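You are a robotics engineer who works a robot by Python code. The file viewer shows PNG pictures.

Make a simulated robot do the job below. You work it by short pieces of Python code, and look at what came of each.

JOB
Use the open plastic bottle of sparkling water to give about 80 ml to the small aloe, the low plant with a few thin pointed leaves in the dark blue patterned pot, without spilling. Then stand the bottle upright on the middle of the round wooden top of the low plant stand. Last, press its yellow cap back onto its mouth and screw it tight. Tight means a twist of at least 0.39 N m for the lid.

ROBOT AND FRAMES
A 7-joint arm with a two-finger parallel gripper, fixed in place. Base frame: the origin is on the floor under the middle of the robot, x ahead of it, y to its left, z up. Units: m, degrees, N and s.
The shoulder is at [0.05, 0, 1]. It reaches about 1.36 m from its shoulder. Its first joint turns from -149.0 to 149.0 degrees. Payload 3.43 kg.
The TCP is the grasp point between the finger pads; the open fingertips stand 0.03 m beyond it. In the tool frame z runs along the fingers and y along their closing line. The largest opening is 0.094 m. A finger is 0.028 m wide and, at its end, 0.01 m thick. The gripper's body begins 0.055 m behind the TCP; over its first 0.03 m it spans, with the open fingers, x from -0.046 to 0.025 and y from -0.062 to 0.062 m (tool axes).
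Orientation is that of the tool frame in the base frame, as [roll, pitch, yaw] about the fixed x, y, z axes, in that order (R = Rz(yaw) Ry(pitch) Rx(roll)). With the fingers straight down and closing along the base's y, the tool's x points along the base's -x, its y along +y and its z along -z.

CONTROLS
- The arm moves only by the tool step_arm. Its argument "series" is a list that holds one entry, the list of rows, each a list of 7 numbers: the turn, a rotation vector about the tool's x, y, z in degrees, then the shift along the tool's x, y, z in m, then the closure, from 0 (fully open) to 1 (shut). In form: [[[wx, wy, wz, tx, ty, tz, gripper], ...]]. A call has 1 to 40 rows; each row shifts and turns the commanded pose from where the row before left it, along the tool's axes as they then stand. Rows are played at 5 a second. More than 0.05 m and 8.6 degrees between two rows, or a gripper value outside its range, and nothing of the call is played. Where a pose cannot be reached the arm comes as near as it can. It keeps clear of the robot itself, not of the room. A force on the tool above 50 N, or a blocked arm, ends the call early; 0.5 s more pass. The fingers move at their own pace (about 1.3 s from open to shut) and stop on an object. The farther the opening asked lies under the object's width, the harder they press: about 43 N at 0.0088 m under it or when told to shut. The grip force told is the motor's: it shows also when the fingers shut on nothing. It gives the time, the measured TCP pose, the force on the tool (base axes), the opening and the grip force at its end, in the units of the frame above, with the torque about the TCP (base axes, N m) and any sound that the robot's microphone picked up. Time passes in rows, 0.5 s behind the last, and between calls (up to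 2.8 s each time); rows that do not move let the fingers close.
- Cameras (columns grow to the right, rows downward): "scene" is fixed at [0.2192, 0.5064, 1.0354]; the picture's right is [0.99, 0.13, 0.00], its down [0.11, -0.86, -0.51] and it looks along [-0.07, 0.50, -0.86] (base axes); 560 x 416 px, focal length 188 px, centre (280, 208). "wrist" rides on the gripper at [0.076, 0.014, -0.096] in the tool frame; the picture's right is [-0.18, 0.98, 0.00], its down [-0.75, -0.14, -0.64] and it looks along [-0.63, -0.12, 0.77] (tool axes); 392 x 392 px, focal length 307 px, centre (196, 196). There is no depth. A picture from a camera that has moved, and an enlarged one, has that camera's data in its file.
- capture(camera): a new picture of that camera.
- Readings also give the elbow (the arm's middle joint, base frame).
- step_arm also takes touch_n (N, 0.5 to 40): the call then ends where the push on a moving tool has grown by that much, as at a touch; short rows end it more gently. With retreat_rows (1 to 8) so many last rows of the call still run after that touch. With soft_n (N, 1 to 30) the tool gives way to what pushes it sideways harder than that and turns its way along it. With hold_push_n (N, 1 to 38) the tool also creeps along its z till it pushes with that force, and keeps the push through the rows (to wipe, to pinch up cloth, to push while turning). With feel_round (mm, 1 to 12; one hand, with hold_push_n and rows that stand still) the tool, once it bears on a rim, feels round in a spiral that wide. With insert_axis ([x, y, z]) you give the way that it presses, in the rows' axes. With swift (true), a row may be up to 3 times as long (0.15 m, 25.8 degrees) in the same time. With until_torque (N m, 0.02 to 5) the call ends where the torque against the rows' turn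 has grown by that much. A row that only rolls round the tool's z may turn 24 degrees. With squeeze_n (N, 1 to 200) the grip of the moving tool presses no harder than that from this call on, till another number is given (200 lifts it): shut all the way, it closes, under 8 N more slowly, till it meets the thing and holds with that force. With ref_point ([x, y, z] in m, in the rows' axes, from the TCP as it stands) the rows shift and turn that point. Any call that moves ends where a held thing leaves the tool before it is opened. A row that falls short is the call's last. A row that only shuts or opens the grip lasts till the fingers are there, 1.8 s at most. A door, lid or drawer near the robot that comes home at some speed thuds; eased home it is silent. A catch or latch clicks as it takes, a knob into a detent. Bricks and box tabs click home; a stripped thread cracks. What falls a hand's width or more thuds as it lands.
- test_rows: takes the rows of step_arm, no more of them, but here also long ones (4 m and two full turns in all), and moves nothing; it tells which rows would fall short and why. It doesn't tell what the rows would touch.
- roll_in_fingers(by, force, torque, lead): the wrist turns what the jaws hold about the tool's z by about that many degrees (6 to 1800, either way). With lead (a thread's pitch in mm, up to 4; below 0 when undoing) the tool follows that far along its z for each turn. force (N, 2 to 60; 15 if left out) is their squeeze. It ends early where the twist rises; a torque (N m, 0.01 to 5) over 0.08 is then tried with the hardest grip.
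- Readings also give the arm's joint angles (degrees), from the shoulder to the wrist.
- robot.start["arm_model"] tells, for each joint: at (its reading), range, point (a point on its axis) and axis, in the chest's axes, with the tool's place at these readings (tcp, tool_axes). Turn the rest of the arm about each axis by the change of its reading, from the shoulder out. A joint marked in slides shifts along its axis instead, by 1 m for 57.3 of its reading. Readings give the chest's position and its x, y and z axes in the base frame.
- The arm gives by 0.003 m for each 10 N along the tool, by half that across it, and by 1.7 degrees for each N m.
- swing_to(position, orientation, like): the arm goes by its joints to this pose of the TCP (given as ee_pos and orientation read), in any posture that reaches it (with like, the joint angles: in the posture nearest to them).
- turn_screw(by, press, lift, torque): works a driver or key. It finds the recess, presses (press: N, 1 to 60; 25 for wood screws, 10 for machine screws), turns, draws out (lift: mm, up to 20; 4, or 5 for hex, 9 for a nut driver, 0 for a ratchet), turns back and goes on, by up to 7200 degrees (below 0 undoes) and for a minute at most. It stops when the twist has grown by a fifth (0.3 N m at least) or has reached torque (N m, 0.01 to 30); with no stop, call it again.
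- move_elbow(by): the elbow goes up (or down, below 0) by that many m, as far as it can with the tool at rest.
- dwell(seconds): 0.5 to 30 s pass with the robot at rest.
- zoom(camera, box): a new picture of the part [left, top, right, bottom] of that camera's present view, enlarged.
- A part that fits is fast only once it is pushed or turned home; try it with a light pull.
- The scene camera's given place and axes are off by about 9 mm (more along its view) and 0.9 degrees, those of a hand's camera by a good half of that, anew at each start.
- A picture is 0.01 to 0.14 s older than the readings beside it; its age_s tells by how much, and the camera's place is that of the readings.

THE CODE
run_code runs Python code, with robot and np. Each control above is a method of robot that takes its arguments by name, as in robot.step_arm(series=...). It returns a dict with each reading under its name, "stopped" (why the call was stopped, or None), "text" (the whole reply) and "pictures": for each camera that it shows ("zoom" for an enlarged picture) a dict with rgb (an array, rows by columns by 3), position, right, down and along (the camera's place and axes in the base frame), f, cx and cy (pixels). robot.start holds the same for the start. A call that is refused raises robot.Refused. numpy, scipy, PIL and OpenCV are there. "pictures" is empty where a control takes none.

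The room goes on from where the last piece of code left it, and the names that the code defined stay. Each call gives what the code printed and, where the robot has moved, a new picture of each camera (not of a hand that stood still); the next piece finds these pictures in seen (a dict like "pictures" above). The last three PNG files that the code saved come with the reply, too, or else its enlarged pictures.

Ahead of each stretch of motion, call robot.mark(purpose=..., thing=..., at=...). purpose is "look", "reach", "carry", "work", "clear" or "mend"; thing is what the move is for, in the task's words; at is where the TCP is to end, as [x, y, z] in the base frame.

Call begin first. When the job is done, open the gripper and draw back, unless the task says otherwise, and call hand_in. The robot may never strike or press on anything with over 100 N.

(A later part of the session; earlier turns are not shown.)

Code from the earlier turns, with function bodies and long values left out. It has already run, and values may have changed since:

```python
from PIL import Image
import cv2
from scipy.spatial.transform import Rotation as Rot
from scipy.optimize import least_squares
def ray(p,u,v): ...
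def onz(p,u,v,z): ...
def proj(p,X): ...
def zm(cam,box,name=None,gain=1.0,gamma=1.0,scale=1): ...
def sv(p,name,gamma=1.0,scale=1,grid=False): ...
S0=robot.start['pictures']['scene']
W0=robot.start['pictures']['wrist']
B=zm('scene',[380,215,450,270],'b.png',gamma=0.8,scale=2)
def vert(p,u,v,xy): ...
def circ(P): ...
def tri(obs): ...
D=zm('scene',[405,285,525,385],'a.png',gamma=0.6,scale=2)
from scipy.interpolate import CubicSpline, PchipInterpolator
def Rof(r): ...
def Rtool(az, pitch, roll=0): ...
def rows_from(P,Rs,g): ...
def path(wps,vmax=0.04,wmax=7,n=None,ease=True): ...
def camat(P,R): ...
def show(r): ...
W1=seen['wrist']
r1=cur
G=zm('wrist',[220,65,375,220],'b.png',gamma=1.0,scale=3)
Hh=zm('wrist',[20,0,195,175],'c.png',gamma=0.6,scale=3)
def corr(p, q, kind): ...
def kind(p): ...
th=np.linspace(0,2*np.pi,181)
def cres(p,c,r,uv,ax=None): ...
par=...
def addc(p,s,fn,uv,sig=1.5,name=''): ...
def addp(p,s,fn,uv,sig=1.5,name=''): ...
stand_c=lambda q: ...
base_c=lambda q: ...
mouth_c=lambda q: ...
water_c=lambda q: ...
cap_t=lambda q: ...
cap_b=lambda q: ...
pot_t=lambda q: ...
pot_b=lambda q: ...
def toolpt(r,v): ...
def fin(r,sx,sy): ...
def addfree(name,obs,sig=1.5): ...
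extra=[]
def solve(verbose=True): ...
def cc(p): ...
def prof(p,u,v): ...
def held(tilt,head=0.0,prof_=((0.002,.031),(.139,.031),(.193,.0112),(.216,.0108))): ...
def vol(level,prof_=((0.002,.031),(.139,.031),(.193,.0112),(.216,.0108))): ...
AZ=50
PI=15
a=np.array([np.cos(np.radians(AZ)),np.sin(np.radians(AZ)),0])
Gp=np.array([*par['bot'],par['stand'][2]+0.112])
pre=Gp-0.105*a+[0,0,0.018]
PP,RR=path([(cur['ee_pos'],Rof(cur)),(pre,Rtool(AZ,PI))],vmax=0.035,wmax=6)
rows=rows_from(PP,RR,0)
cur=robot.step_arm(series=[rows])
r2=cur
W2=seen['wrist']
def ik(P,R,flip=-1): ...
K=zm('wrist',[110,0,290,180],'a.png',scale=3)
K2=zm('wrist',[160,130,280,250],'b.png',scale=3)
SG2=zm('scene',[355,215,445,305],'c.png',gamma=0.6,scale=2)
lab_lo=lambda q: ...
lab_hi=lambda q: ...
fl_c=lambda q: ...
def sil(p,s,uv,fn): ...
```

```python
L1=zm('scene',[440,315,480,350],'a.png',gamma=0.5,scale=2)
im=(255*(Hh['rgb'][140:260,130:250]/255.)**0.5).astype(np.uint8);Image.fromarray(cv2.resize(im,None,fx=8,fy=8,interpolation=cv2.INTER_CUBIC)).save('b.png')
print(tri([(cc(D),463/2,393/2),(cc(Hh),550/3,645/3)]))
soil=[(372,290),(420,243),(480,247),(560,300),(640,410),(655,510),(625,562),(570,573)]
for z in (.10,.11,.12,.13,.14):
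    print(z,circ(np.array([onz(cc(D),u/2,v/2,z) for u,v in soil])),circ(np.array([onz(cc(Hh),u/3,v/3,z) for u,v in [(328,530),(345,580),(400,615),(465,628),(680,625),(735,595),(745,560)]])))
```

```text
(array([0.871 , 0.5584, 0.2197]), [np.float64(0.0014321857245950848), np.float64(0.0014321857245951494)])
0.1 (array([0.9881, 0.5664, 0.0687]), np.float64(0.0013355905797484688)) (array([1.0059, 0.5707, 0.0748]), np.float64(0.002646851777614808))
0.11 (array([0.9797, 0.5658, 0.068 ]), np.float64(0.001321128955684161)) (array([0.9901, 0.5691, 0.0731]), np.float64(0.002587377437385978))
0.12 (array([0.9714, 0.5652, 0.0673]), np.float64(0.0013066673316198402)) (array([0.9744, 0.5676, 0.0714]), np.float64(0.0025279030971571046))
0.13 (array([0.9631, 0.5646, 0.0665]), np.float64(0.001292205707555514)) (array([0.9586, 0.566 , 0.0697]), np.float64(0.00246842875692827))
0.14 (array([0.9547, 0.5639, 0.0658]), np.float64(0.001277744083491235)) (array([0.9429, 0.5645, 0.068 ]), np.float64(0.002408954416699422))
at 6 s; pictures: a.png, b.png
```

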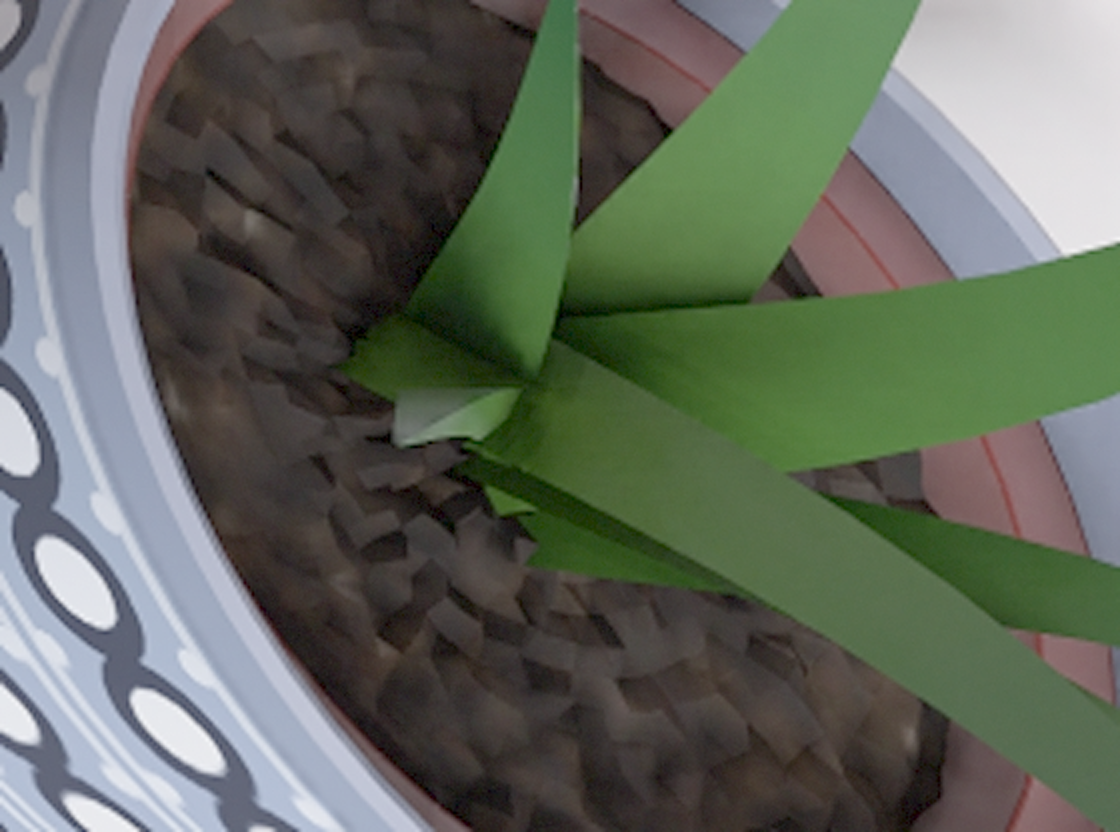

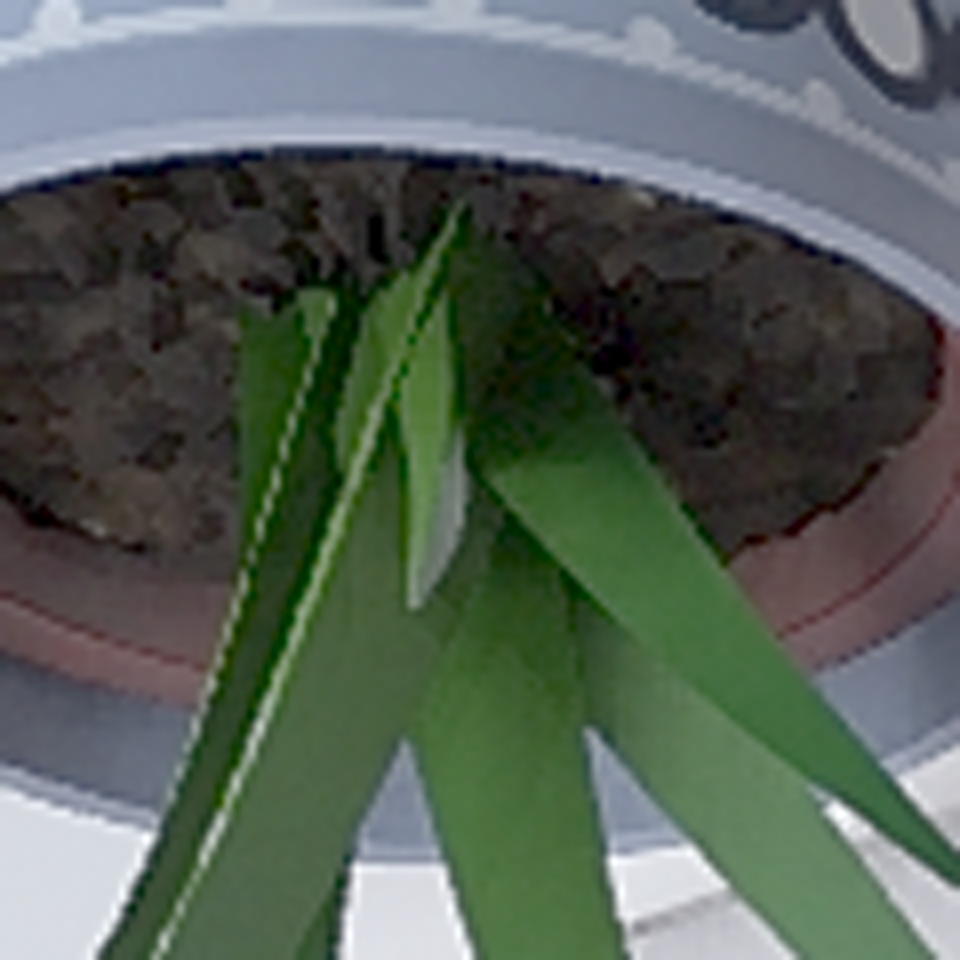

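```python
PHI=-17;HG=0.110;HB=0.2145;PI=15
def Rb(theta,psi,phi=None):
    phi=PHI if phi is None else phi
    ax=np.array([-np.sin(np.radians(phi)),np.cos(np.radians(phi)),0])
    return Rot.from_rotvec(ax*np.radians(theta))*Rtool(psi,PI)
UP=Rtool(0,PI).inv().apply([0,0,1])   # bottle axis in the tool frame
MO=UP*(HB-HG)                          # mouth centre in the tool frame
def pose_M(M,theta,psi,phi=None):
    R=Rb(theta,psi,phi);return np.array(M)-R.apply(MO),R
PC=np.array([0.9645,0.5655]);SC=np.array([0.660,0.804]);SZ=0.288
tips=[np.array([.871,.557,.22])]+[np.array(par['leaf%d'%i]) for i in range(1,7)]
leafpts=[]
for t_ in tips:
    b=np.array([*PC,0.125]);u=np.linspace(0,1,25)[:,None]
    leafpts.append(np.c_[b[:2]+(t_[:2]-b[:2])*(0.1+0.9*u**1.5),b[2]+(t_[2]-b[2])*u])
leafpts=np.vstack(leafpts)
an=np.linspace(0,2*np.pi,90)
standpts=np.vstack([np.c_[SC[0]+r*np.cos(an),SC[1]+r*np.sin(an),np.full(90,z)] for r,z in [(.101,SZ),(.101,SZ-.03),(.08,SZ),(.06,SZ),(.04,SZ),(.02,SZ)]]+[np.c_[np.full(30,SC[0]+dx),np.full(30,SC[1]+dy),np.linspace(0,SZ,30)] for dx,dy in [(0,-.141),(.141,0),(-.141,0),(.01,-.141),(.01,-.123),(-.01,-.141)]]+[[[.615,.756,SZ+.014]]])
potpts=np.c_[PC[0]+.088*np.cos(an),PC[1]+.088*np.sin(an),np.full(90,.157)]
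def dbottle(P,R,X):
    Y=R.inv().apply(X-P)-MO;h=Y@UP+HB;rr=np.linalg.norm(Y-np.outer(Y@UP,UP),axis=1)
    hs=np.linspace(0,HB,60);rs=np.interp(hs,[0,.139,.193,.197,.205,HB],[.0325,.032,.013,.0167,.016,.013])
    return np.sqrt((h[:,None]-hs)**2+np.maximum(rr[:,None]-rs,0)**2).min()
boxes=[([-.016,-.062,-.055],[.016,.062,.03]),([-.05,-.075,-.13],[.03,.075,-.055]),([.03,-.02,-.135],[.11,.045,-.075]),([-.055,-.055,-.26],[.055,.055,-.13])]
def dhand(P,R,X):
    Y=R.inv().apply(X-P);return min(np.linalg.norm(np.maximum(np.maximum(np.array(lo)-Y,Y-np.array(hi)),0),axis=1).min() for lo,hi in boxes)
def report(PP,RR,step=1):
    for i in range(0,len(PP),step):
        P,R=PP[i],RR[i];u=R.apply(UP)
        print(i,'tcp',P.round(3),'tilt %.0f'%np.degrees(np.arccos(u[2])),'q',ik(P,R).round(0),'bottle: leaf %.3f stand %.3f pot %.3f'%tuple(dbottle(P,R,X) for X in (leafpts,standpts,potpts)),'hand: %.3f %.3f %.3f'%tuple(dhand(P,R,X) for X in (leafpts,standpts,potpts)))
def bpath(keys,N,ease=2.5):
    K_=np.array(keys,float);s=K_[:,0];f=PchipInterpolator(s,K_[:,1:])
    k=np.arange(N)+0.5;v=np.minimum(1,np.minimum(k,N-k)/ease);u=s[0]+np.r_[0,np.cumsum(v)]/v.sum()*(s[-1]-s[0])
    V=f(np.clip(u,s[0],s[-1]));o=[pose_M(x[:3],x[3],x[4],x[5]) for x in V]
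    return np.array([a for a,b in o]),Rot.concatenate([b for a,b in o])
dirp=np.array([np.cos(np.radians(PHI)),np.sin(np.radians(PHI))])
Mxy=PC-0.042*dirp;print(Mxy)
keys=[[0,.674,.818,.5025,0,42,0],[1,.678,.812,.535,0,40,0],[3.3,.80,.70,.54,20,22,5],[5.6,.885,.61,.44,47,18,-5],[8,*Mxy,.28,69,33,PHI]]
PP,RR=bpath(keys,30);report(PP,RR)
P,R=pose_M([*Mxy,.255],81,33);report([P],[R])
los=np.array([S0['position']+(np.array([*Mxy,z])-S0['position'])*t for t in np.linspace(.5,.97,60) for z in (.14,.2,.25)]);print('sight',dhand(P,R,los))
```

```text
[0.9243 0.5778]
code16:31: RuntimeWarning: invalid value encountered in arccos
  print(i,'tcp',P.round(3),'tilt %.0f'%np.degrees(np.arccos(u[2])),'q',ik(P,R).round(0),'bottle: leaf %.3f stand %.3f pot %.3f'%tuple(dbottle(P,R,X) for X in (leafpts,standpts,potpts)),'hand: %.3f %.3f %.3f'%tuple(dhand(P,R,X) for X in (leafpts,standpts,potpts)))
0 tcp [0.674 0.818 0.398] tilt nan q [ -55.   57.   14. -144.  -22.  149.] bottle: leaf 0.269 stand 0.000 pot 0.295 hand: 0.269 0.018 0.319
1 tcp [0.674 0.818 0.4  ] tilt nan q [ -55.   57.   14. -144.  -22.  149.] bottle: leaf 0.270 stand 0.002 pot 0.296 hand: 0.270 0.019 0.320
2 tcp [0.674 0.818 0.408] tilt nan q [ -55.   57.   14. -143.  -22.  148.] bottle: leaf 0.271 stand 0.010 pot 0.299 hand: 0.274 0.025 0.325
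3 tcp [0.675 0.816 0.42 ] tilt 0 q [ -55.   58.   14. -141.  -21.  146.] bottle: leaf 0.272 stand 0.022 pot 0.303 hand: 0.278 0.035 0.332
4 tcp [0.677 0.814 0.428] tilt nan q [ -55.   58.   14. -138.  -21.  144.] bottle: leaf 0.272 stand 0.030 pot 0.305 hand: 0.281 0.043 0.336
5 tcp [0.679 0.811 0.431] tilt 0 q [ -55.   58.   14. -136.  -22.  143.] bottle: leaf 0.269 stand 0.033 pot 0.304 hand: 0.279 0.045 0.336
6 tcp [0.685 0.803 0.432] tilt 1 q [ -55.   58.   14. -132.  -22.  140.] bottle: leaf 0.262 stand 0.034 pot 0.298 hand: 0.272 0.048 0.330
7 tcp [0.695 0.791 0.433] tilt 3 q [ -54.   59.   14. -126.  -22.  135.] bottle: leaf 0.250 stand 0.034 pot 0.287 hand: 0.259 0.053 0.319
8 tcp [0.707 0.776 0.434] tilt 5 q [ -53.   59.   14. -118.  -21.  129.] bottle: leaf 0.236 stand 0.034 pot 0.275 hand: 0.245 0.059 0.307
9 tcp [0.721 0.758 0.436] tilt 8 q [ -52.   60.   13. -108.  -20.  121.] bottle: leaf 0.220 stand 0.034 pot 0.262 hand: 0.230 0.066 0.295
10 tcp [0.735 0.74  0.437] tilt 12 q [-51.  60.  13. -96. -20. 112.] bottle: leaf 0.205 stand 0.035 pot 0.249 hand: 0.216 0.076 0.284
11 tcp [0.748 0.722 0.439] tilt 15 q [-50.  61.  13. -84. -20. 101.] bottle: leaf 0.192 stand 0.038 pot 0.239 hand: 0.205 0.089 0.275
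12 tcp [0.759 0.705 0.441] tilt 18 q [-49.  62.  13. -73. -21.  92.] bottle: leaf 0.183 stand 0.043 pot 0.231 hand: 0.197 0.100 0.269
13 tcp [0.768 0.691 0.442] tilt 21 q [-48.  62.  13. -63. -21.  83.] bottle: leaf 0.177 stand 0.049 pot 0.227 hand: 0.193 0.109 0.265
14 tcp [0.775 0.678 0.44 ] tilt 24 q [-46.  63.  13. -54. -21.  74.] bottle: leaf 0.172 stand 0.053 pot 0.221 hand: 0.186 0.114 0.258
15 tcp [0.782 0.665 0.433] tilt 28 q [-45.  63.  13. -44. -22.  66.] bottle: leaf 0.167 stand 0.055 pot 0.214 hand: 0.171 0.117 0.247
16 tcp [0.788 0.653 0.424] tilt 31 q [-44.  63.  13. -35. -23.  59.] bottle: leaf 0.162 stand 0.056 pot 0.206 hand: 0.155 0.118 0.235
17 tcp [0.793 0.642 0.413] tilt 35 q [-43.  63.  13. -27. -24.  52.] bottle: leaf 0.156 stand 0.058 pot 0.197 hand: 0.139 0.117 0.221
18 tcp [0.799 0.633 0.4  ] tilt 39 q [-42.  62.  13. -19. -25.  46.] bottle: leaf 0.148 stand 0.059 pot 0.190 hand: 0.123 0.112 0.206
19 tcp [0.803 0.625 0.387] tilt 42 q [-41.  62.  14. -12. -26.  41.] bottle: leaf 0.139 stand 0.056 pot 0.182 hand: 0.110 0.108 0.192
20 tcp [0.807 0.619 0.375] tilt 45 q [-40.  62.  14.  -6. -27.  37.] bottle: leaf 0.130 stand 0.054 pot 0.176 hand: 0.101 0.105 0.178
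21 tcp [0.81  0.615 0.363] tilt 48 q [-39.  61.  14.   0. -28.  33.] bottle: leaf 0.120 stand 0.052 pot 0.170 hand: 0.095 0.103 0.165
22 tcp [0.814 0.611 0.351] tilt 51 q [-38.  61.  14.   6. -29.  28.] bottle: leaf 0.110 stand 0.051 pot 0.162 hand: 0.091 0.101 0.152
23 tcp [0.817 0.608 0.338] tilt 54 q [-37.  60.  14.  13. -29.  23.] bottle: leaf 0.098 stand 0.051 pot 0.153 hand: 0.075 0.099 0.137
24 tcp [0.82  0.606 0.323] tilt 57 q [-36.  60.  15.  21. -29.  17.] bottle: leaf 0.084 stand 0.052 pot 0.141 hand: 0.058 0.095 0.121
25 tcp [0.823 0.604 0.308] tilt 60 q [-35.  59.  15.  30. -30.  11.] bottle: leaf 0.070 stand 0.054 pot 0.128 hand: 0.043 0.091 0.103
26 tcp [0.826 0.603 0.292] tilt 62 q [-34.  58.  15.  39. -30.   3.] bottle: leaf 0.056 stand 0.055 pot 0.113 hand: 0.027 0.086 0.085
27 tcp [0.828 0.603 0.275] tilt 65 q [-33.  57.  16.  48. -31.  -4.] bottle: leaf 0.043 stand 0.056 pot 0.098 hand: 0.020 0.083 0.065
28 tcp [0.83  0.604 0.257] tilt 67 q [-33.  56.  16.  58. -32. -12.] bottle: leaf 0.031 stand 0.057 pot 0.081 hand: 0.020 0.080 0.046
29 tcp [0.831 0.606 0.246] tilt 69 q [-32.  55.  16.  63. -33. -16.] bottle: leaf 0.025 stand 0.057 pot 0.070 hand: 0.022 0.079 0.035
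30 tcp [0.831 0.606 0.243] tilt 69 q [-32.  54.  16.  65. -33. -18.] bottle: leaf 0.023 stand 0.057 pot 0.066 hand: 0.023 0.079 0.032
0 tcp [0.826 0.608 0.239] tilt 81 q [-31.  55.  17.  66. -42. -10.] bottle: leaf 0.021 stand 0.052 pot 0.060 hand: 0.032 0.091 0.042
sight 0.0
at 6 s; pictures: none, as the robot has not moved
```

```python
import warnings;warnings.filterwarnings('ignore')
for psi in (10,33,45,55,65,75):
  for th_,z in ((70,.285),(81,.26)):
    P,R=pose_M([*Mxy,z],th_,psi);print('psi',psi,end=' ');report([P],[R])
  for z in (.14,.2,.25):
    los=np.array([S0['position']+(np.array([*Mxy,z])-S0['position'])*t for t in np.linspace(.5,.99,80)]);print('  sight',z,round(dhand(P,R,los),3),round(dbottle(P,R,los[:-3]),3),end='')
  print()
```

```text
psi 10 0 tcp [0.83  0.606 0.249] tilt 70 q [-35.  58.  17.  22. -37.  29.] bottle: leaf 0.025 stand 0.056 pot 0.073 hand: 0.029 0.063 0.052
psi 10 0 tcp [0.826 0.608 0.244] tilt 81 q [-34.  58.  17.  31. -46.  26.] bottle: leaf 0.022 stand 0.051 pot 0.064 hand: 0.036 0.081 0.056
  sight 0.14 0.0 0.001  sight 0.2 0.0 0.0  sight 0.25 0.0 0.002
psi 33 0 tcp [0.83  0.606 0.249] tilt 70 q [-32.  55.  16.  65. -34. -16.] bottle: leaf 0.025 stand 0.056 pot 0.073 hand: 0.023 0.082 0.038
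psi 33 0 tcp [0.826 0.608 0.244] tilt 81 q [-31.  55.  17.  66. -42. -10.] bottle: leaf 0.022 stand 0.051 pot 0.064 hand: 0.033 0.094 0.044
  sight 0.14 0.0 0.001  sight 0.2 0.0 0.0  sight 0.25 0.0 0.002
psi 45 0 tcp [0.83  0.606 0.249] tilt 70 q [-30.  53.  17.  84. -40. -37.] bottle: leaf 0.025 stand 0.056 pot 0.073 hand: 0.020 0.096 0.036
psi 45 0 tcp [0.826 0.608 0.244] tilt 81 q [-30.  53.  17.  83. -46. -27.] bottle: leaf 0.022 stand 0.051 pot 0.064 hand: 0.026 0.104 0.043
  sight 0.14 0.0 0.001  sight 0.2 0.0 0.0  sight 0.25 0.0 0.002
psi 55 0 tcp [0.83  0.606 0.249] tilt 70 q [-29.  52.  17.  95. -48. -48.] bottle: leaf 0.025 stand 0.056 pot 0.073 hand: 0.018 0.104 0.037
psi 55 0 tcp [0.826 0.608 0.244] tilt 81 q [-29.  52.  18.  94. -52. -38.] bottle: leaf 0.022 stand 0.051 pot 0.064 hand: 0.018 0.107 0.039
  sight 0.14 0.0 0.001  sight 0.2 0.0 0.0  sight 0.25 0.0 0.002
psi 65 0 tcp [0.83  0.606 0.249] tilt 70 q [-28.  51.  18. 102. -56. -57.] bottle: leaf 0.025 stand 0.056 pot 0.073 hand: 0.015 0.107 0.041
psi 65 0 tcp [0.826 0.608 0.244] tilt 81 q [-28.  50.  18. 103. -60. -47.] bottle: leaf 0.022 stand 0.051 pot 0.064 hand: 0.012 0.111 0.028
  sight 0.14 0.0 0.001  sight 0.2 0.0 0.0  sight 0.25 0.004 0.002
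psi 75 0 tcp [0.83  0.606 0.249] tilt 70 q [-28.  50.  18. 108. -65. -63.] bottle: leaf 0.025 stand 0.056 pot 0.073 hand: 0.009 0.112 0.032
psi 75 0 tcp [0.826 0.608 0.244] tilt 81 q [-28.  49.  19. 110. -68. -54.] bottle: leaf 0.022 stand 0.051 pot 0.064 hand: 0.006 0.117 0.020
  sight 0.14 0.0 0.001  sight 0.2 0.004 0.0  sight 0.25 0.018 0.002
at 6 s; pictures: none, as the robot has not moved
```

```python
def run(PP,RR,g,test=True,**kw):
    global cur
    rows=rows_from(PP,RR,g)
    if test:
        t=robot.test_rows(series=[rows])['text']
        assert t.startswith('every row'),t
    cur=robot.step_arm(series=[rows],**kw);show(cur)
    print('err',np.array(cur['ee_pos'])-PP[-1],(Rof(cur)*RR[-1].inv()).as_rotvec(degrees=True))
    return cur
def here(): return (np.array(cur['ee_pos']),Rof(cur))
Gp=np.array([0.6741,0.8183,SZ+HG]);RG=Rtool(42,PI)
robot.mark(purpose='reach',thing='bottle of sparkling water',at=Gp.tolist())
a=np.array([np.cos(np.radians(44)),np.sin(np.radians(44)),0])
PP,RR=path([here(),(Gp-0.012*a+[0,0,0.002],RG)],vmax=0.02,wmax=3)
run(PP,RR,0)
W3=robot.capture(camera='wrist')['pictures']['wrist'];r3=cur
print(proj(cc(W3),[[*par['bot'],SZ+.1142],par['m1'],par['m2']]))
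```

```text
{'stopped': None, 'time_s': 8.3, 'ee_pos': [0.6652, 0.8082, 0.4008], 'orientation': [179.7, 74.8, -138.4], 'force': [-0.4, 0.1, -0.5], 'ft_torque': [0.01, 0.04, 0.03], 'opening': 0.0938, 'grip_force': 0.1, 'joint angles': [-55.3, 56.5, 14.0, 14.1, -143.3, -21.9, 149.0]}
err [-0.0003 -0.0018  0.0008] [-0.075   0.2012 -0.1104]
[[206.02   182.944 ]
 [141.6851 114.115 ]
 [217.8795 102.717 ]]
at 8 s; pictures: scene, wrist
```

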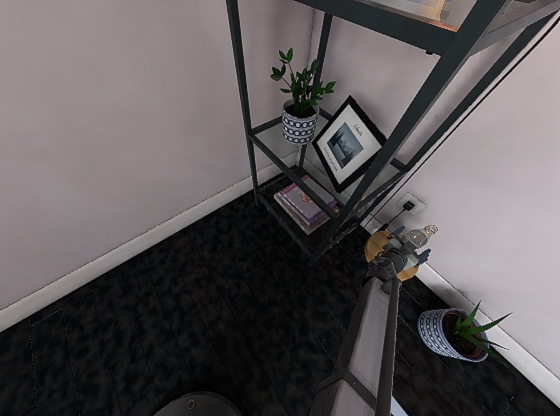

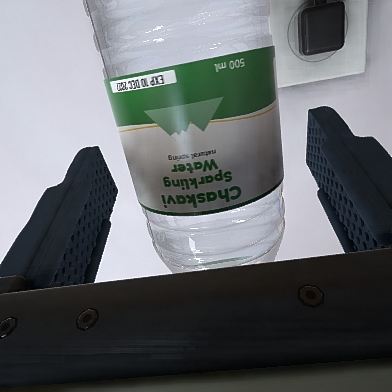

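```python
sv(W3,'a.png',0.8,3)
ov=cv2.resize(W3['rgb'],None,fx=3,fy=3,interpolation=cv2.INTER_CUBIC)
def drawc(ov,p,c,r,s,col=(255,0,0)):
    Q=proj(p,np.c_[c[0]+r*np.cos(th),c[1]+r*np.sin(th),np.full_like(th,c[2])])*s
    for u,v in Q: cv2.circle(ov,(int(round(u)),int(round(v))),1,col,-1)
for f_ in (lab_lo,lab_hi,water_c): drawc(ov,cc(W3),*f_(par),3)
Image.fromarray(ov).save('a.png')
```

```text
at 8 s; pictures: a.png
```

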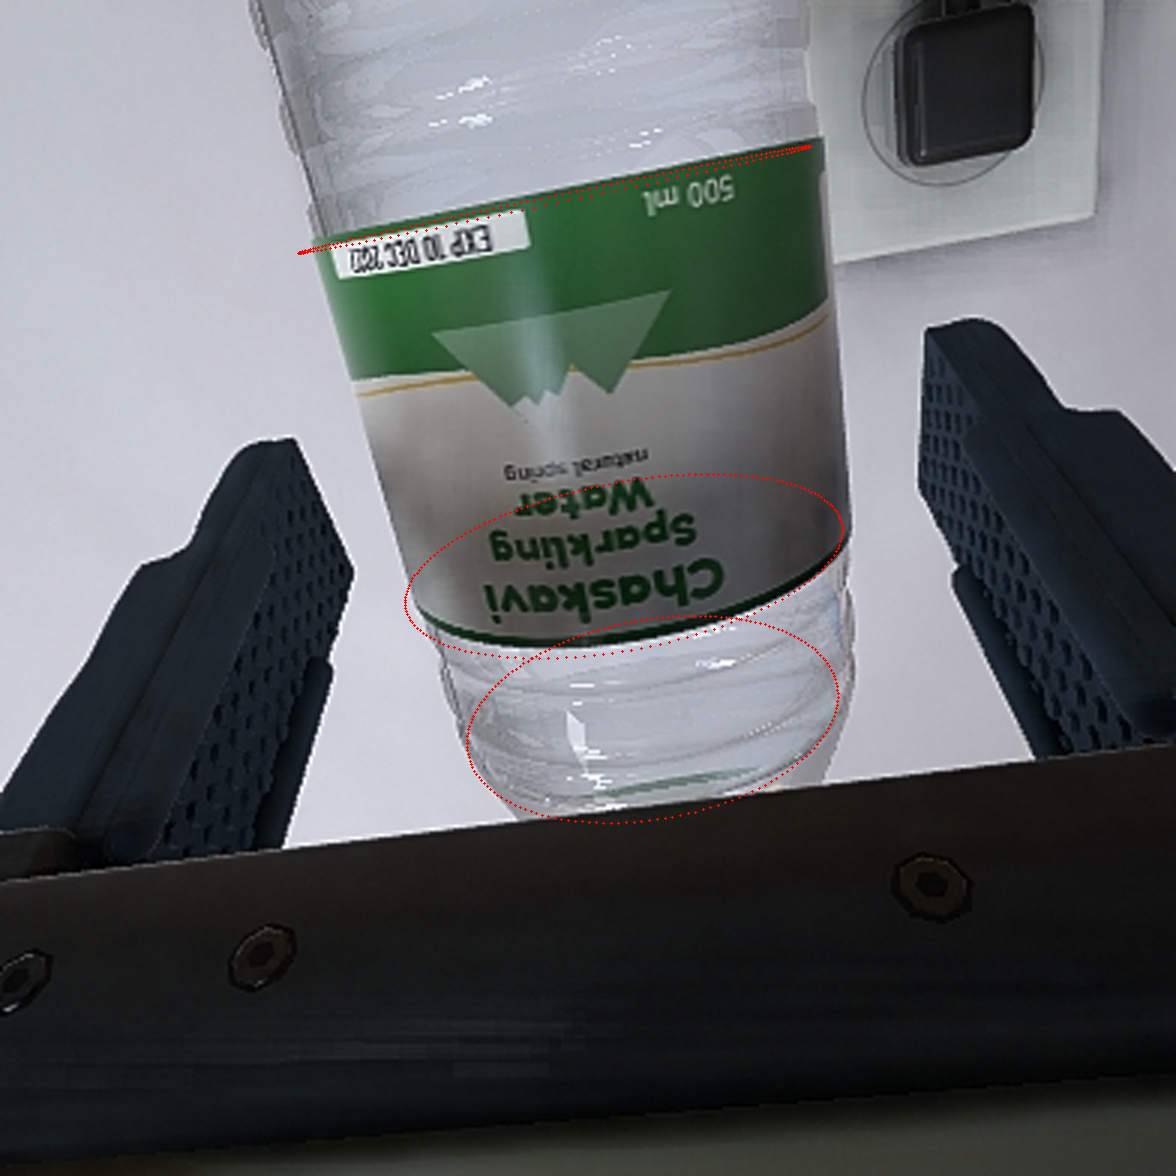

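```python
G2=Gp+RG.apply([0,0.0013,0])
P0,R0=here()
PP=np.array([P0,P0+(G2-P0)*0.65,G2,G2,G2]);RR=Rot.concatenate([R0,RG,RG,RG,RG])
run(PP,RR,[0,0,1,1],squeeze_n=24)
rg=cur;print(cur['text'])
```

```text
{'stopped': None, 'time_s': 11.2, 'ee_pos': [0.6727, 0.8199, 0.3982], 'orientation': [-179.6, 74.8, -137.7], 'force': [0.6, -2.0, 0.0], 'ft_torque': [0.02, -0.02, -0.01], 'opening': 0.0655, 'grip_force': 24.4, 'joint angles': [-55.3, 56.8, 14.4, 14.5, -142.8, -21.8, 148.3]}
err [-0.0005  0.0006  0.0002] [-0.2115  0.0784 -0.0862]
time_s: 11.2
ee_pos: [0.6727, 0.8199, 0.3982]
orientation: [-179.6, 74.8, -137.7]
force: [0.6, -2.0, 0.0]
mean force: [0.84, -0.59, 0.14]
ft_torque: [0.02, -0.02, -0.01]
opening: 0.0655
grip_force: 24.4
joint angles: [-55.3, 56.8, 14.4, 14.5, -142.8, -21.8, 148.3]
elbow: [0.4785, 0.6235, 0.5056]
joints allow a turn about the tool's z of: [20.0, -320.0]
chest position: [0.0003, -0.0, 1.0014]
chest axes: [[1.0, 0.0, 0.0], [0.0, 1.0, 0.0], [0.0, 0.0, 1.0]]
at 11 s; pictures: scene, wrist
```

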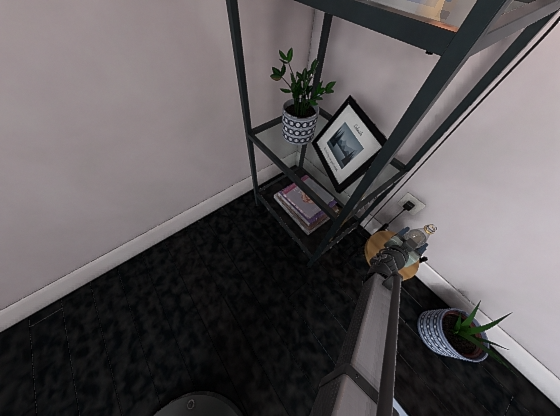

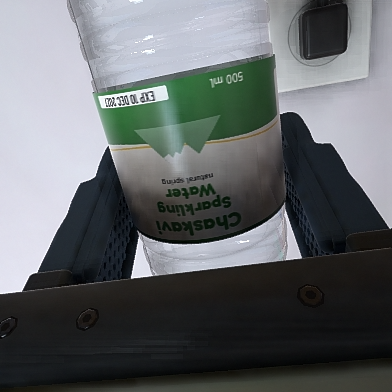

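```python
WG=robot.capture(camera='wrist')['pictures']['wrist']
SGg=zm('scene',[380,210,450,265])
P0,R0=here();M0=P0+R0.apply(MO);print(M0)
PSI=40
keys=[[0,*M0,0,42,0],[1,M0[0]+.004,M0[1]-.006,.537,0,40,0],[3.3,.80,.70,.54,20,23,5],[5.6,.885,.61,.44,46,20,-5],[8,*Mxy,.305,65,PSI-3,PHI]]
PP,RR=bpath(keys,28)
PP[0]=P0;RR=Rot.concatenate([R0]+[RR[i] for i in range(1,len(RR))])
report(PP,RR,3);report(PP[-1:],RR[-1:])
print(np.abs(np.diff([ik(p,r) for p,r in zip(PP,RR)],axis=0)).max(0))
robot.mark(purpose='carry',thing='bottle of sparkling water',at=PP[-1].tolist())
run(PP,RR,1)
```

```text
[0.6728 0.8203 0.5027]
0 tcp [0.673 0.82  0.398] tilt 0 q [ -55.   57.   14. -143.  -22.  148.] bottle: leaf 0.272 stand 0.000 pot 0.297 hand: 0.271 0.018 0.321
3 tcp [0.674 0.818 0.423] tilt nan q [ -55.   58.   14. -140.  -21.  145.] bottle: leaf 0.275 stand 0.025 pot 0.307 hand: 0.282 0.037 0.336
6 tcp [0.687 0.801 0.434] tilt 2 q [ -55.   59.   14. -130.  -22.  138.] bottle: leaf 0.260 stand 0.035 pot 0.297 hand: 0.270 0.051 0.328
9 tcp [0.729 0.748 0.437] tilt 10 q [ -52.   60.   13. -101.  -20.  116.] bottle: leaf 0.212 stand 0.035 pot 0.255 hand: 0.222 0.072 0.289
12 tcp [0.766 0.693 0.442] tilt 21 q [-48.  62.  13. -65. -19.  83.] bottle: leaf 0.178 stand 0.048 pot 0.228 hand: 0.193 0.107 0.265
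15 tcp [0.789 0.652 0.422] tilt 31 q [-44.  63.  13. -33. -21.  56.] bottle: leaf 0.160 stand 0.056 pot 0.204 hand: 0.153 0.117 0.232
18 tcp [0.805 0.623 0.381] tilt 42 q [-40.  62.  14.  -7. -24.  36.] bottle: leaf 0.134 stand 0.055 pot 0.177 hand: 0.106 0.107 0.184
21 tcp [0.817 0.61  0.345] tilt 51 q [-37.  60.  14.  13. -27.  21.] bottle: leaf 0.103 stand 0.053 pot 0.155 hand: 0.081 0.100 0.142
24 tcp [0.828 0.603 0.304] tilt 59 q [-34.  58.  15.  42. -28.  -2.] bottle: leaf 0.065 stand 0.059 pot 0.122 hand: 0.036 0.092 0.095
27 tcp [0.834 0.605 0.264] tilt 65 q [-32.  55.  16.  70. -32. -26.] bottle: leaf 0.033 stand 0.060 pot 0.086 hand: 0.014 0.086 0.049
0 tcp [0.834 0.605 0.261] tilt 65 q [-32.  55.  16.  72. -33. -27.] bottle: leaf 0.030 stand 0.060 pot 0.083 hand: 0.014 0.086 0.046
[ 1.3735  1.2088  0.3879 12.8733  1.6314 11.2182]
{'stopped': None, 'time_s': 17.3, 'ee_pos': [0.8345, 0.6055, 0.2578], 'orientation': [130.2, 16.1, 175.4], 'force': [-0.2, 0.0, -3.1], 'ft_torque': [-0.12, -0.05, -0.02], 'opening': 0.0655, 'grip_force': 24.5, 'joint angles': [-31.8, 54.5, 16.1, 16.2, 72.7, -32.3, -28.3]}
err [ 0.0007  0.     -0.003 ] [ 0.1558 -0.429  -0.1076]
at 17 s; pictures: scene, wrist, 036_zoom.png
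```

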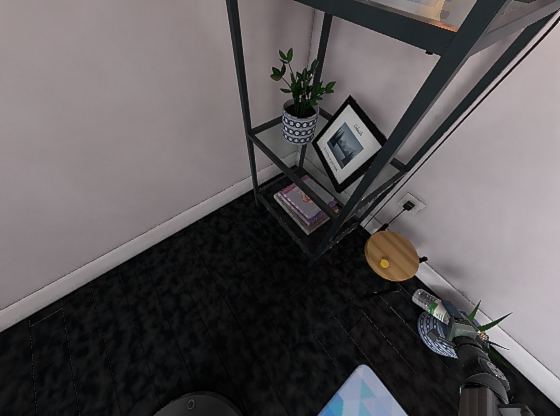

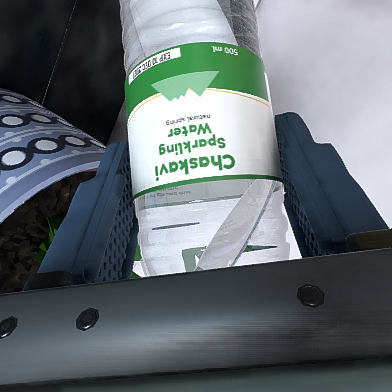

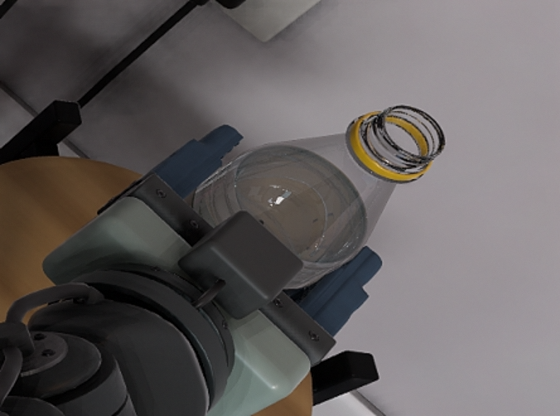

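```python
r4=cur;W4=robot.capture(camera='wrist')['pictures']['wrist']
sv(WG,'a.png',0.8,3);sv(W4,'b.png',0.8,3)
S4=zm('scene',[400,270,520,390],'c.png',gamma=0.6,scale=2)
```

```text
at 17 s; pictures: a.png, b.png, c.png
```

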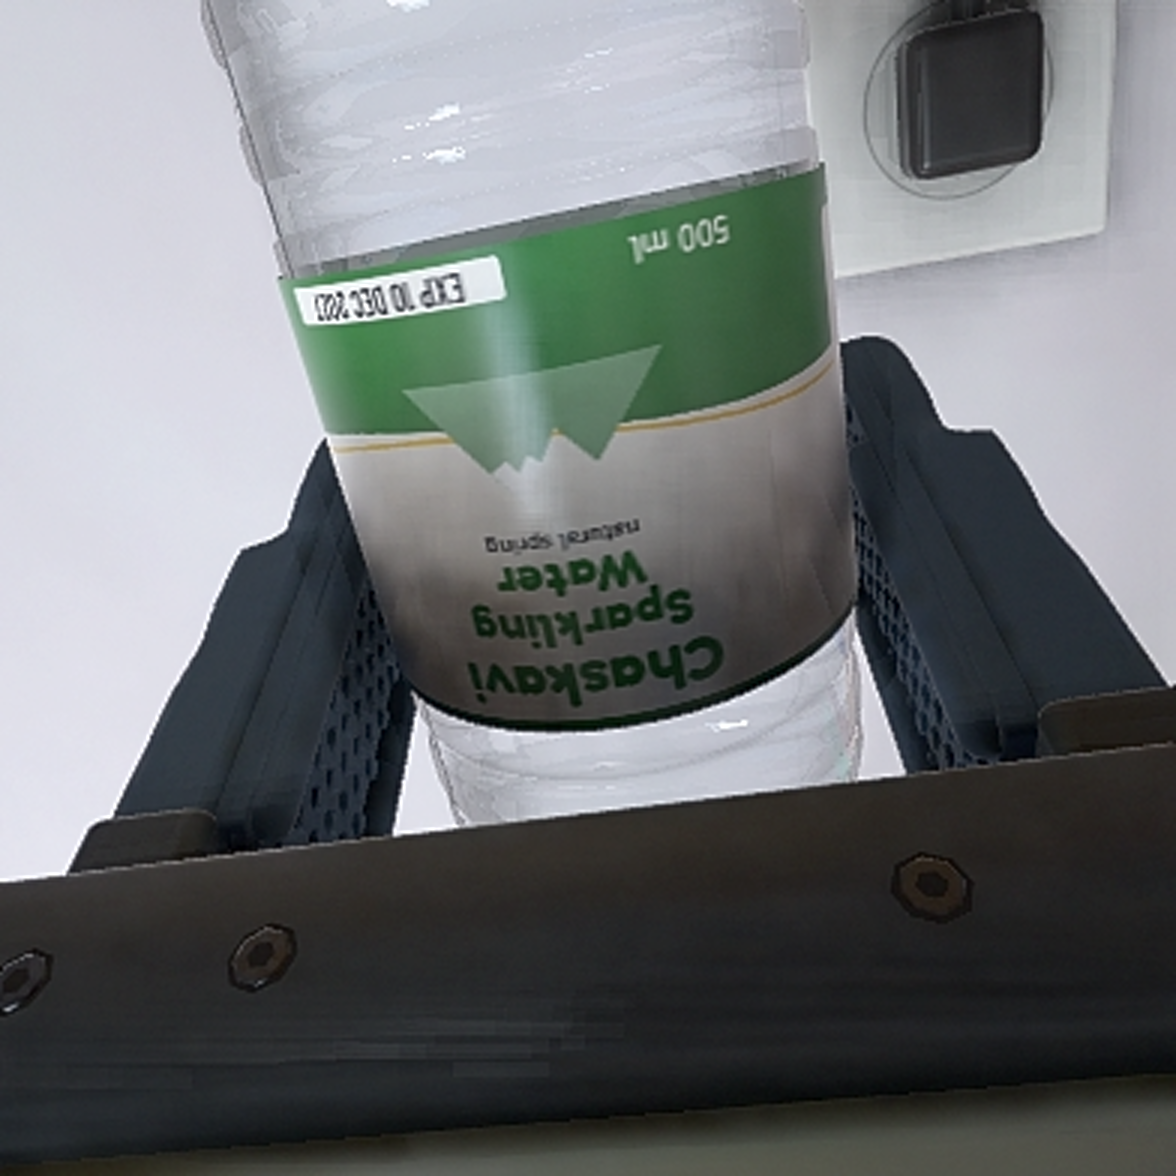

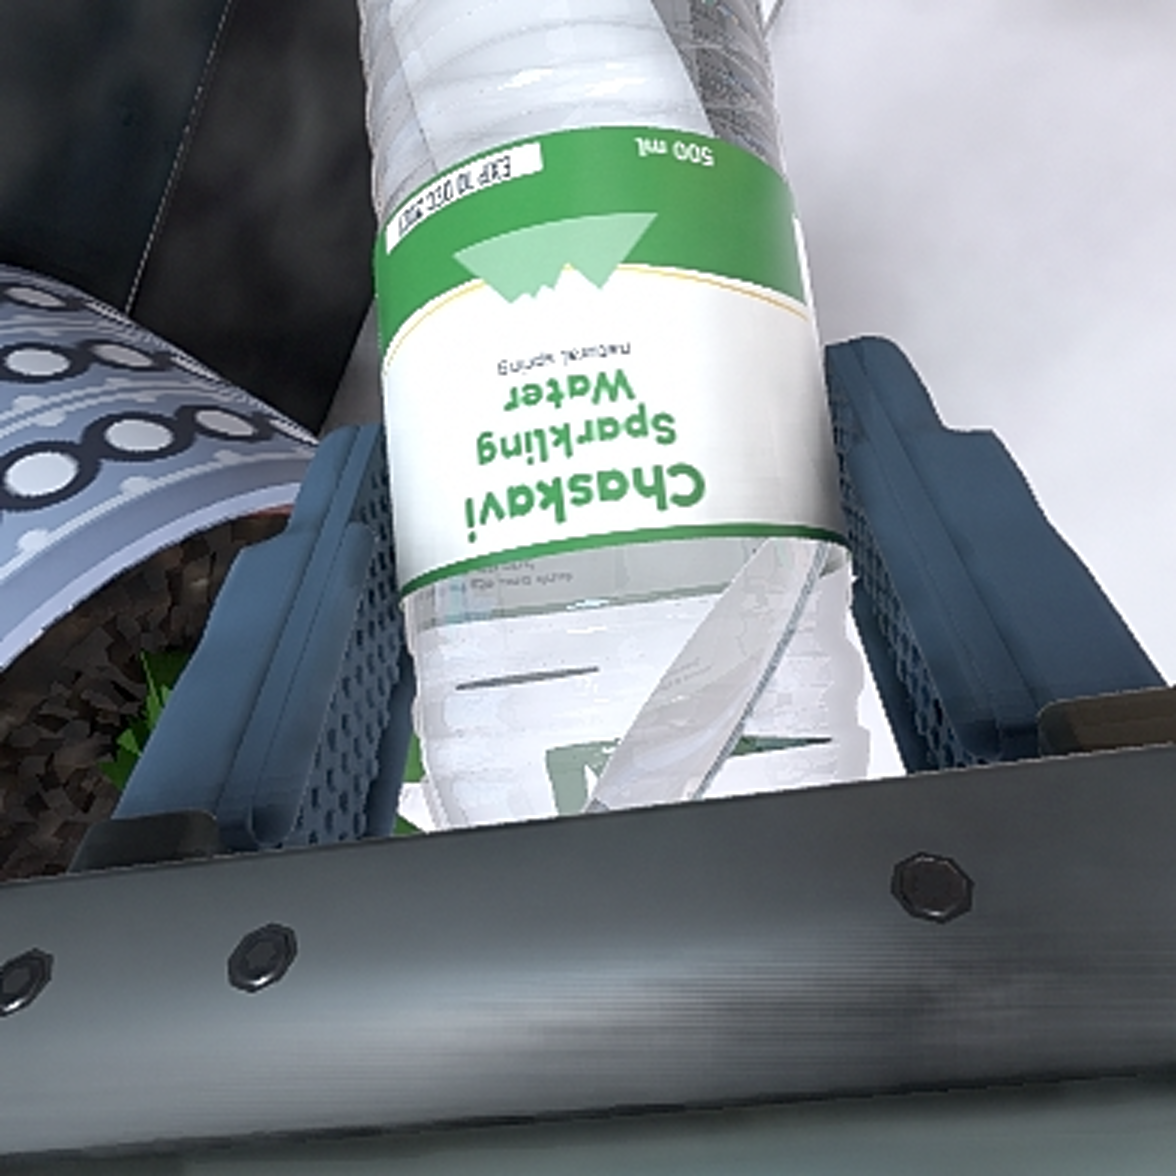

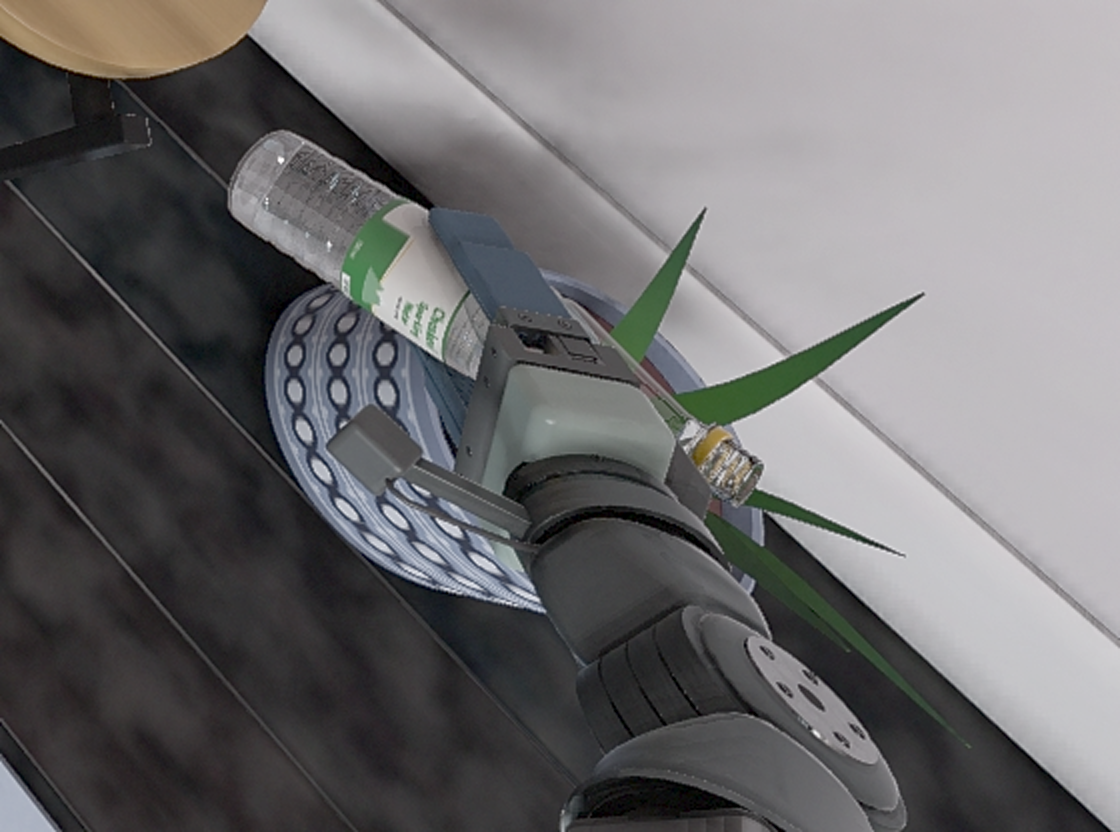

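```python
RL=0.0325
def totool(p,r):
    # camera expressed in the tool frame (nominal mount + fitted correction)
    Ri=Rof(r).inv();o=dict(p)
    o['position']=Ri.apply(p['position']-np.array(r['ee_pos']))
    for k in ('right','down','along'): o[k]=Ri.apply(p[k])
    return o
for p,r in ((W0,robot.start),(W1,r1),(W2,r2),(W3,r3),(WG,rg),(W4,r4)):
    t=totool(p,r);print(t['position'],t['along'],t['right'])
CT=[totool(p,r) for p,r in ((W0,robot.start),(W1,r1),(W2,r2),(W3,r3),(WG,rg),(W4,r4))]
CTm=dict(f=307.3,cx=196,cy=196,**{k:np.mean([c[k] for c in CT],0) for k in ('position','right','down','along')})
def ctool(p=None):
    c=dict(CTm)
    if p is not None: c.update(f=p['f'],cx=p['cx'],cy=p['cy'])
    return corr(c,par,'wr')
def bframe(x):
    # x: position of the axis point at height HG (tool frame), pitch angle about y, lean about z, spin
    Rm=Rot.from_euler('zy',[x[4],-x[3]],degrees=True)*Rot.from_matrix([[0,0,-1],[0,1,0],[1,0,0]])*Rot.from_euler('z',x[5],degrees=True)
    return np.array(x[:3])-Rm.apply([0,0,HG]),Rm
print(bframe([0,0,0,15,0,0])[1].apply([0,0,1]),UP)
def inb(c,x):
    o,Rm=bframe(x);d=dict(c);d['position']=Rm.inv().apply(c['position']-o)
    for k in ('right','down','along'): d[k]=Rm.inv().apply(c[k])
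    return d
def silres(c,uv,r):
    out=[]
    for u,v in uv:
        d=ray(c,u,v);w=-c['position'][:2];out.append((abs(w[0]*d[1]-w[1]*d[0])/np.hypot(*d[:2])-r)/np.linalg.norm(w)*c['f'])
    return np.array(out)
def oncyl(c,u,v,r=RL):
    d=ray(c,u,v);o=c['position'];a=d[:2]@d[:2];b=o[:2]@d[:2];t=(-b-np.sqrt(b*b-a*(o[:2]@o[:2]-r*r)))/a;return o+t*d
A3=lambda l:np.array(l,float)/3
def resG(x):
    c=inb(ctool(),[*x[:5],0])
    return np.r_[cres(c,[0,0,par['label'][0]],RL,A3([(279,279),(400,260),(560,230),(700,196),(824,163)])),cres(c,[0,0,par['label'][1]],RL,A3([(415,692),(470,720),(560,731),(680,712),(790,668),(850,620)])),silres(c,A3([(281,285),(326,435),(385,625),(826,170),(842,350),(857,590)]),RL)]
sG=least_squares(resG,[0,0,0,15,0],x_scale=[.001,.001,.001,1,1]);xG=[*sG.x,0];print('grasp',sG.x,sG.fun.round(1))
featG=[(402,391),(662,344),(599,461),(491,474),(500,257),(505,299),(304,325),(724,645),(478,662)]
FB=np.array([oncyl(inb(ctool(),xG),u/3,v/3) for u,v in featG]);print(FB)
feat4=[(453,254),(659,211),(600,289),(511,303),(540,143),(543,171),(387,252),None,(470,496)]
def fitb(feat,lo,hi,sl,x0,ex=None):
    def res(x):
        c=inb(ctool(),x);ii=[i for i,f_ in enumerate(feat) if f_ is not None]
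        o=[(proj(c,FB[ii])-A3([feat[i] for i in ii])).ravel()]
        if lo: o.append(cres(c,[0,0,par['label'][0]],RL,A3(lo)))
        if hi: o.append(cres(c,[0,0,par['label'][1]],RL,A3(hi)))
        if sl: o.append(silres(c,A3(sl),RL))
        if ex: o.append(ex(x))
        return np.concatenate(o)
    s=least_squares(res,x0,x_scale=[.001,.001,.001,1,1,1],loss='soft_l1');print(s.x,'rms',s.fun.std().round(2),'sd',np.sqrt(np.diag(np.linalg.inv(s.jac.T@s.jac))));return s.x
x4=fitb(feat4,[(378,240),(420,185),(520,139),(620,125),(720,139),(785,185)],[(402,600),(470,573),(600,545),(740,536),(850,548)],[(376,270),(386,430),(398,585),(806,250),(827,380),(850,535)],[0,0,0,35,0,0])
def bworld(x,r):
    o,Rm=bframe(x);u=Rof(r).apply(Rm.apply([0,0,1]));b=toolpt(r,o);return b,u
b,u=bworld(x4,r4);print('base',b,'mouth',b+HB*u,'tilt',np.degrees(np.arccos(u[2])),'az',np.degrees(np.arctan2(u[1],u[0])))
print(proj(cc(S4),[b,b+HB*u])*2)
```

```text
[ 0.0781  0.0138 -0.0948] [-0.6301 -0.1193  0.7674] [-0.185   0.9828  0.0009]
[ 0.0778  0.0142 -0.0962] [-0.631  -0.1176  0.7667] [-0.1831  0.9831  0.0001]
[ 0.0758  0.0141 -0.0977] [-0.6296 -0.1195  0.7677] [-0.1852  0.9827  0.001 ]
[ 0.0775  0.0164 -0.0965] [-0.6311 -0.1196  0.7664] [-0.1858  0.9826  0.0003]
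[ 0.0797  0.015  -0.0964] [-0.6339 -0.1182  0.7643] [-0.1838  0.983  -0.0003]
[ 0.0779  0.0134 -0.0958] [-0.6304 -0.1195  0.7671] [-0.1856  0.9826  0.0006]
[-0.9659  0.     -0.2588] [-0.9659  0.     -0.2588]
grasp [-0.0004  0.      0.0025 16.6221 -0.3091] [-1.8  1.2  0.4  0.7 -2.6  1.1 -0.6 -2.  -1.4 -0.6 -0.3 -1.4 -1.2 -1.4
 -1.2 -1.  -2.8]
[[-0.0291 -0.0144  0.0765]
 [-0.0306  0.011   0.0765]
 [-0.0323  0.0034  0.0859]
 [-0.0317 -0.0072  0.0855]
 [-0.0325 -0.0017  0.0662]
 [-0.0324 -0.0021  0.0698]
 [-0.0205 -0.0252  0.0693]
 [-0.03    0.0125  0.1084]
 [-0.0293 -0.014   0.1065]]
[-0.0031  0.0002  0.0107 46.8221  2.1151 -0.481 ] rms 1.29 sd [0.0002 0.0003 0.0007 0.8269 0.585  0.5597]
base [0.7865 0.6817 0.1845] mouth [0.8908 0.5485 0.3163] tilt 52.087067374274866 az -51.96649941108874
[[250.9819 165.5907]
 [740.0372 478.2847]]
at 17 s; pictures: none, as the robot has not moved
```

```python
robot.mark(purpose='work',thing='bottle of sparkling water',at=list(cur['ee_pos']))
d=robot.dwell(seconds=2);print(d['text'])
W5=robot.capture(camera='wrist')['pictures']['wrist']
def flow(Wa,Wb,pts,h=9):
    a=cv2.cvtColor(Wa['rgb'],cv2.COLOR_RGB2GRAY);b=cv2.cvtColor(Wb['rgb'],cv2.COLOR_RGB2GRAY)
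    nrm=lambda g:np.clip(128+400*(g.astype(np.float32)-cv2.GaussianBlur(g.astype(np.float32),(0,0),6))/(20+cv2.GaussianBlur(g.astype(np.float32),(0,0),6)),0,255).astype(np.uint8)
    p0=np.float32(pts).reshape(-1,1,2);p1,st,er=cv2.calcOpticalFlowPyrLK(nrm(a),nrm(b),p0,None,winSize=(2*h+1,2*h+1),maxLevel=2)
    return (p1-p0).reshape(-1,2)
tp=A3([(453,254),(659,211),(600,289),(511,303),(540,160),(680,152),(670,490),(500,510),(570,400),(932,887)])
print(flow(W4,W5,tp).round(2))
```

```text
time_s: 19.3
ee_pos: [0.8346, 0.6059, 0.2579]
orientation: [130.3, 16.1, 175.5]
force: [0.5, 0.0, -4.1]
mean force: [0.06, -0.02, -4.31]
ft_torque: [-0.13, -0.04, 0.05]
opening: 0.0655
grip_force: 24.2
joint angles: [-31.8, 54.5, 16.1, 16.2, 72.5, -32.3, -28.1]
elbow: [0.7182, 0.4126, 0.4409]
chest position: [0.0004, 0.0001, 1.0014]
chest axes: [[1.0, 0.0, -0.0001], [0.0, 1.0, -0.0001], [0.0001, 0.0001, 1.0]]
[[ 0.03 -0.02]
 [ 0.01  0.01]
 [ 0.04  0.04]
 [ 0.02  0.09]
 [-0.02 -0.02]
 [-0.   -0.01]
 [ 0.    0.  ]
 [ 0.02 -0.01]
 [ 0.01 -0.  ]
 [ 0.02  0.01]]
at 19 s; pictures: scene, wrist
```

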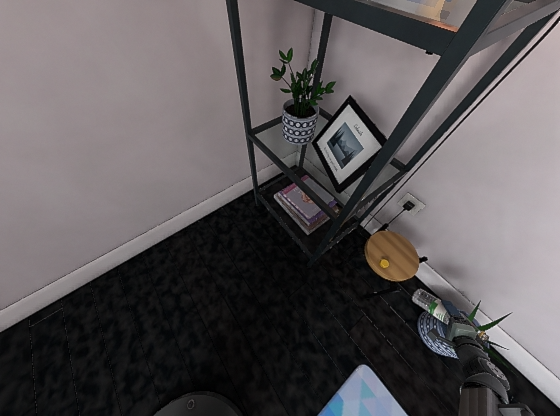

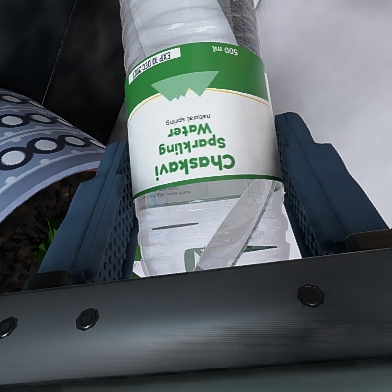

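```python
r5=d;cur=d
S5=zm('scene',[455,310,505,355],'a.png',gamma=0.6,scale=2)
S6=zm('scene',[405,280,465,330],'b.png',gamma=0.6,scale=2)
```

```text
at 19 s; pictures: a.png, b.png
```

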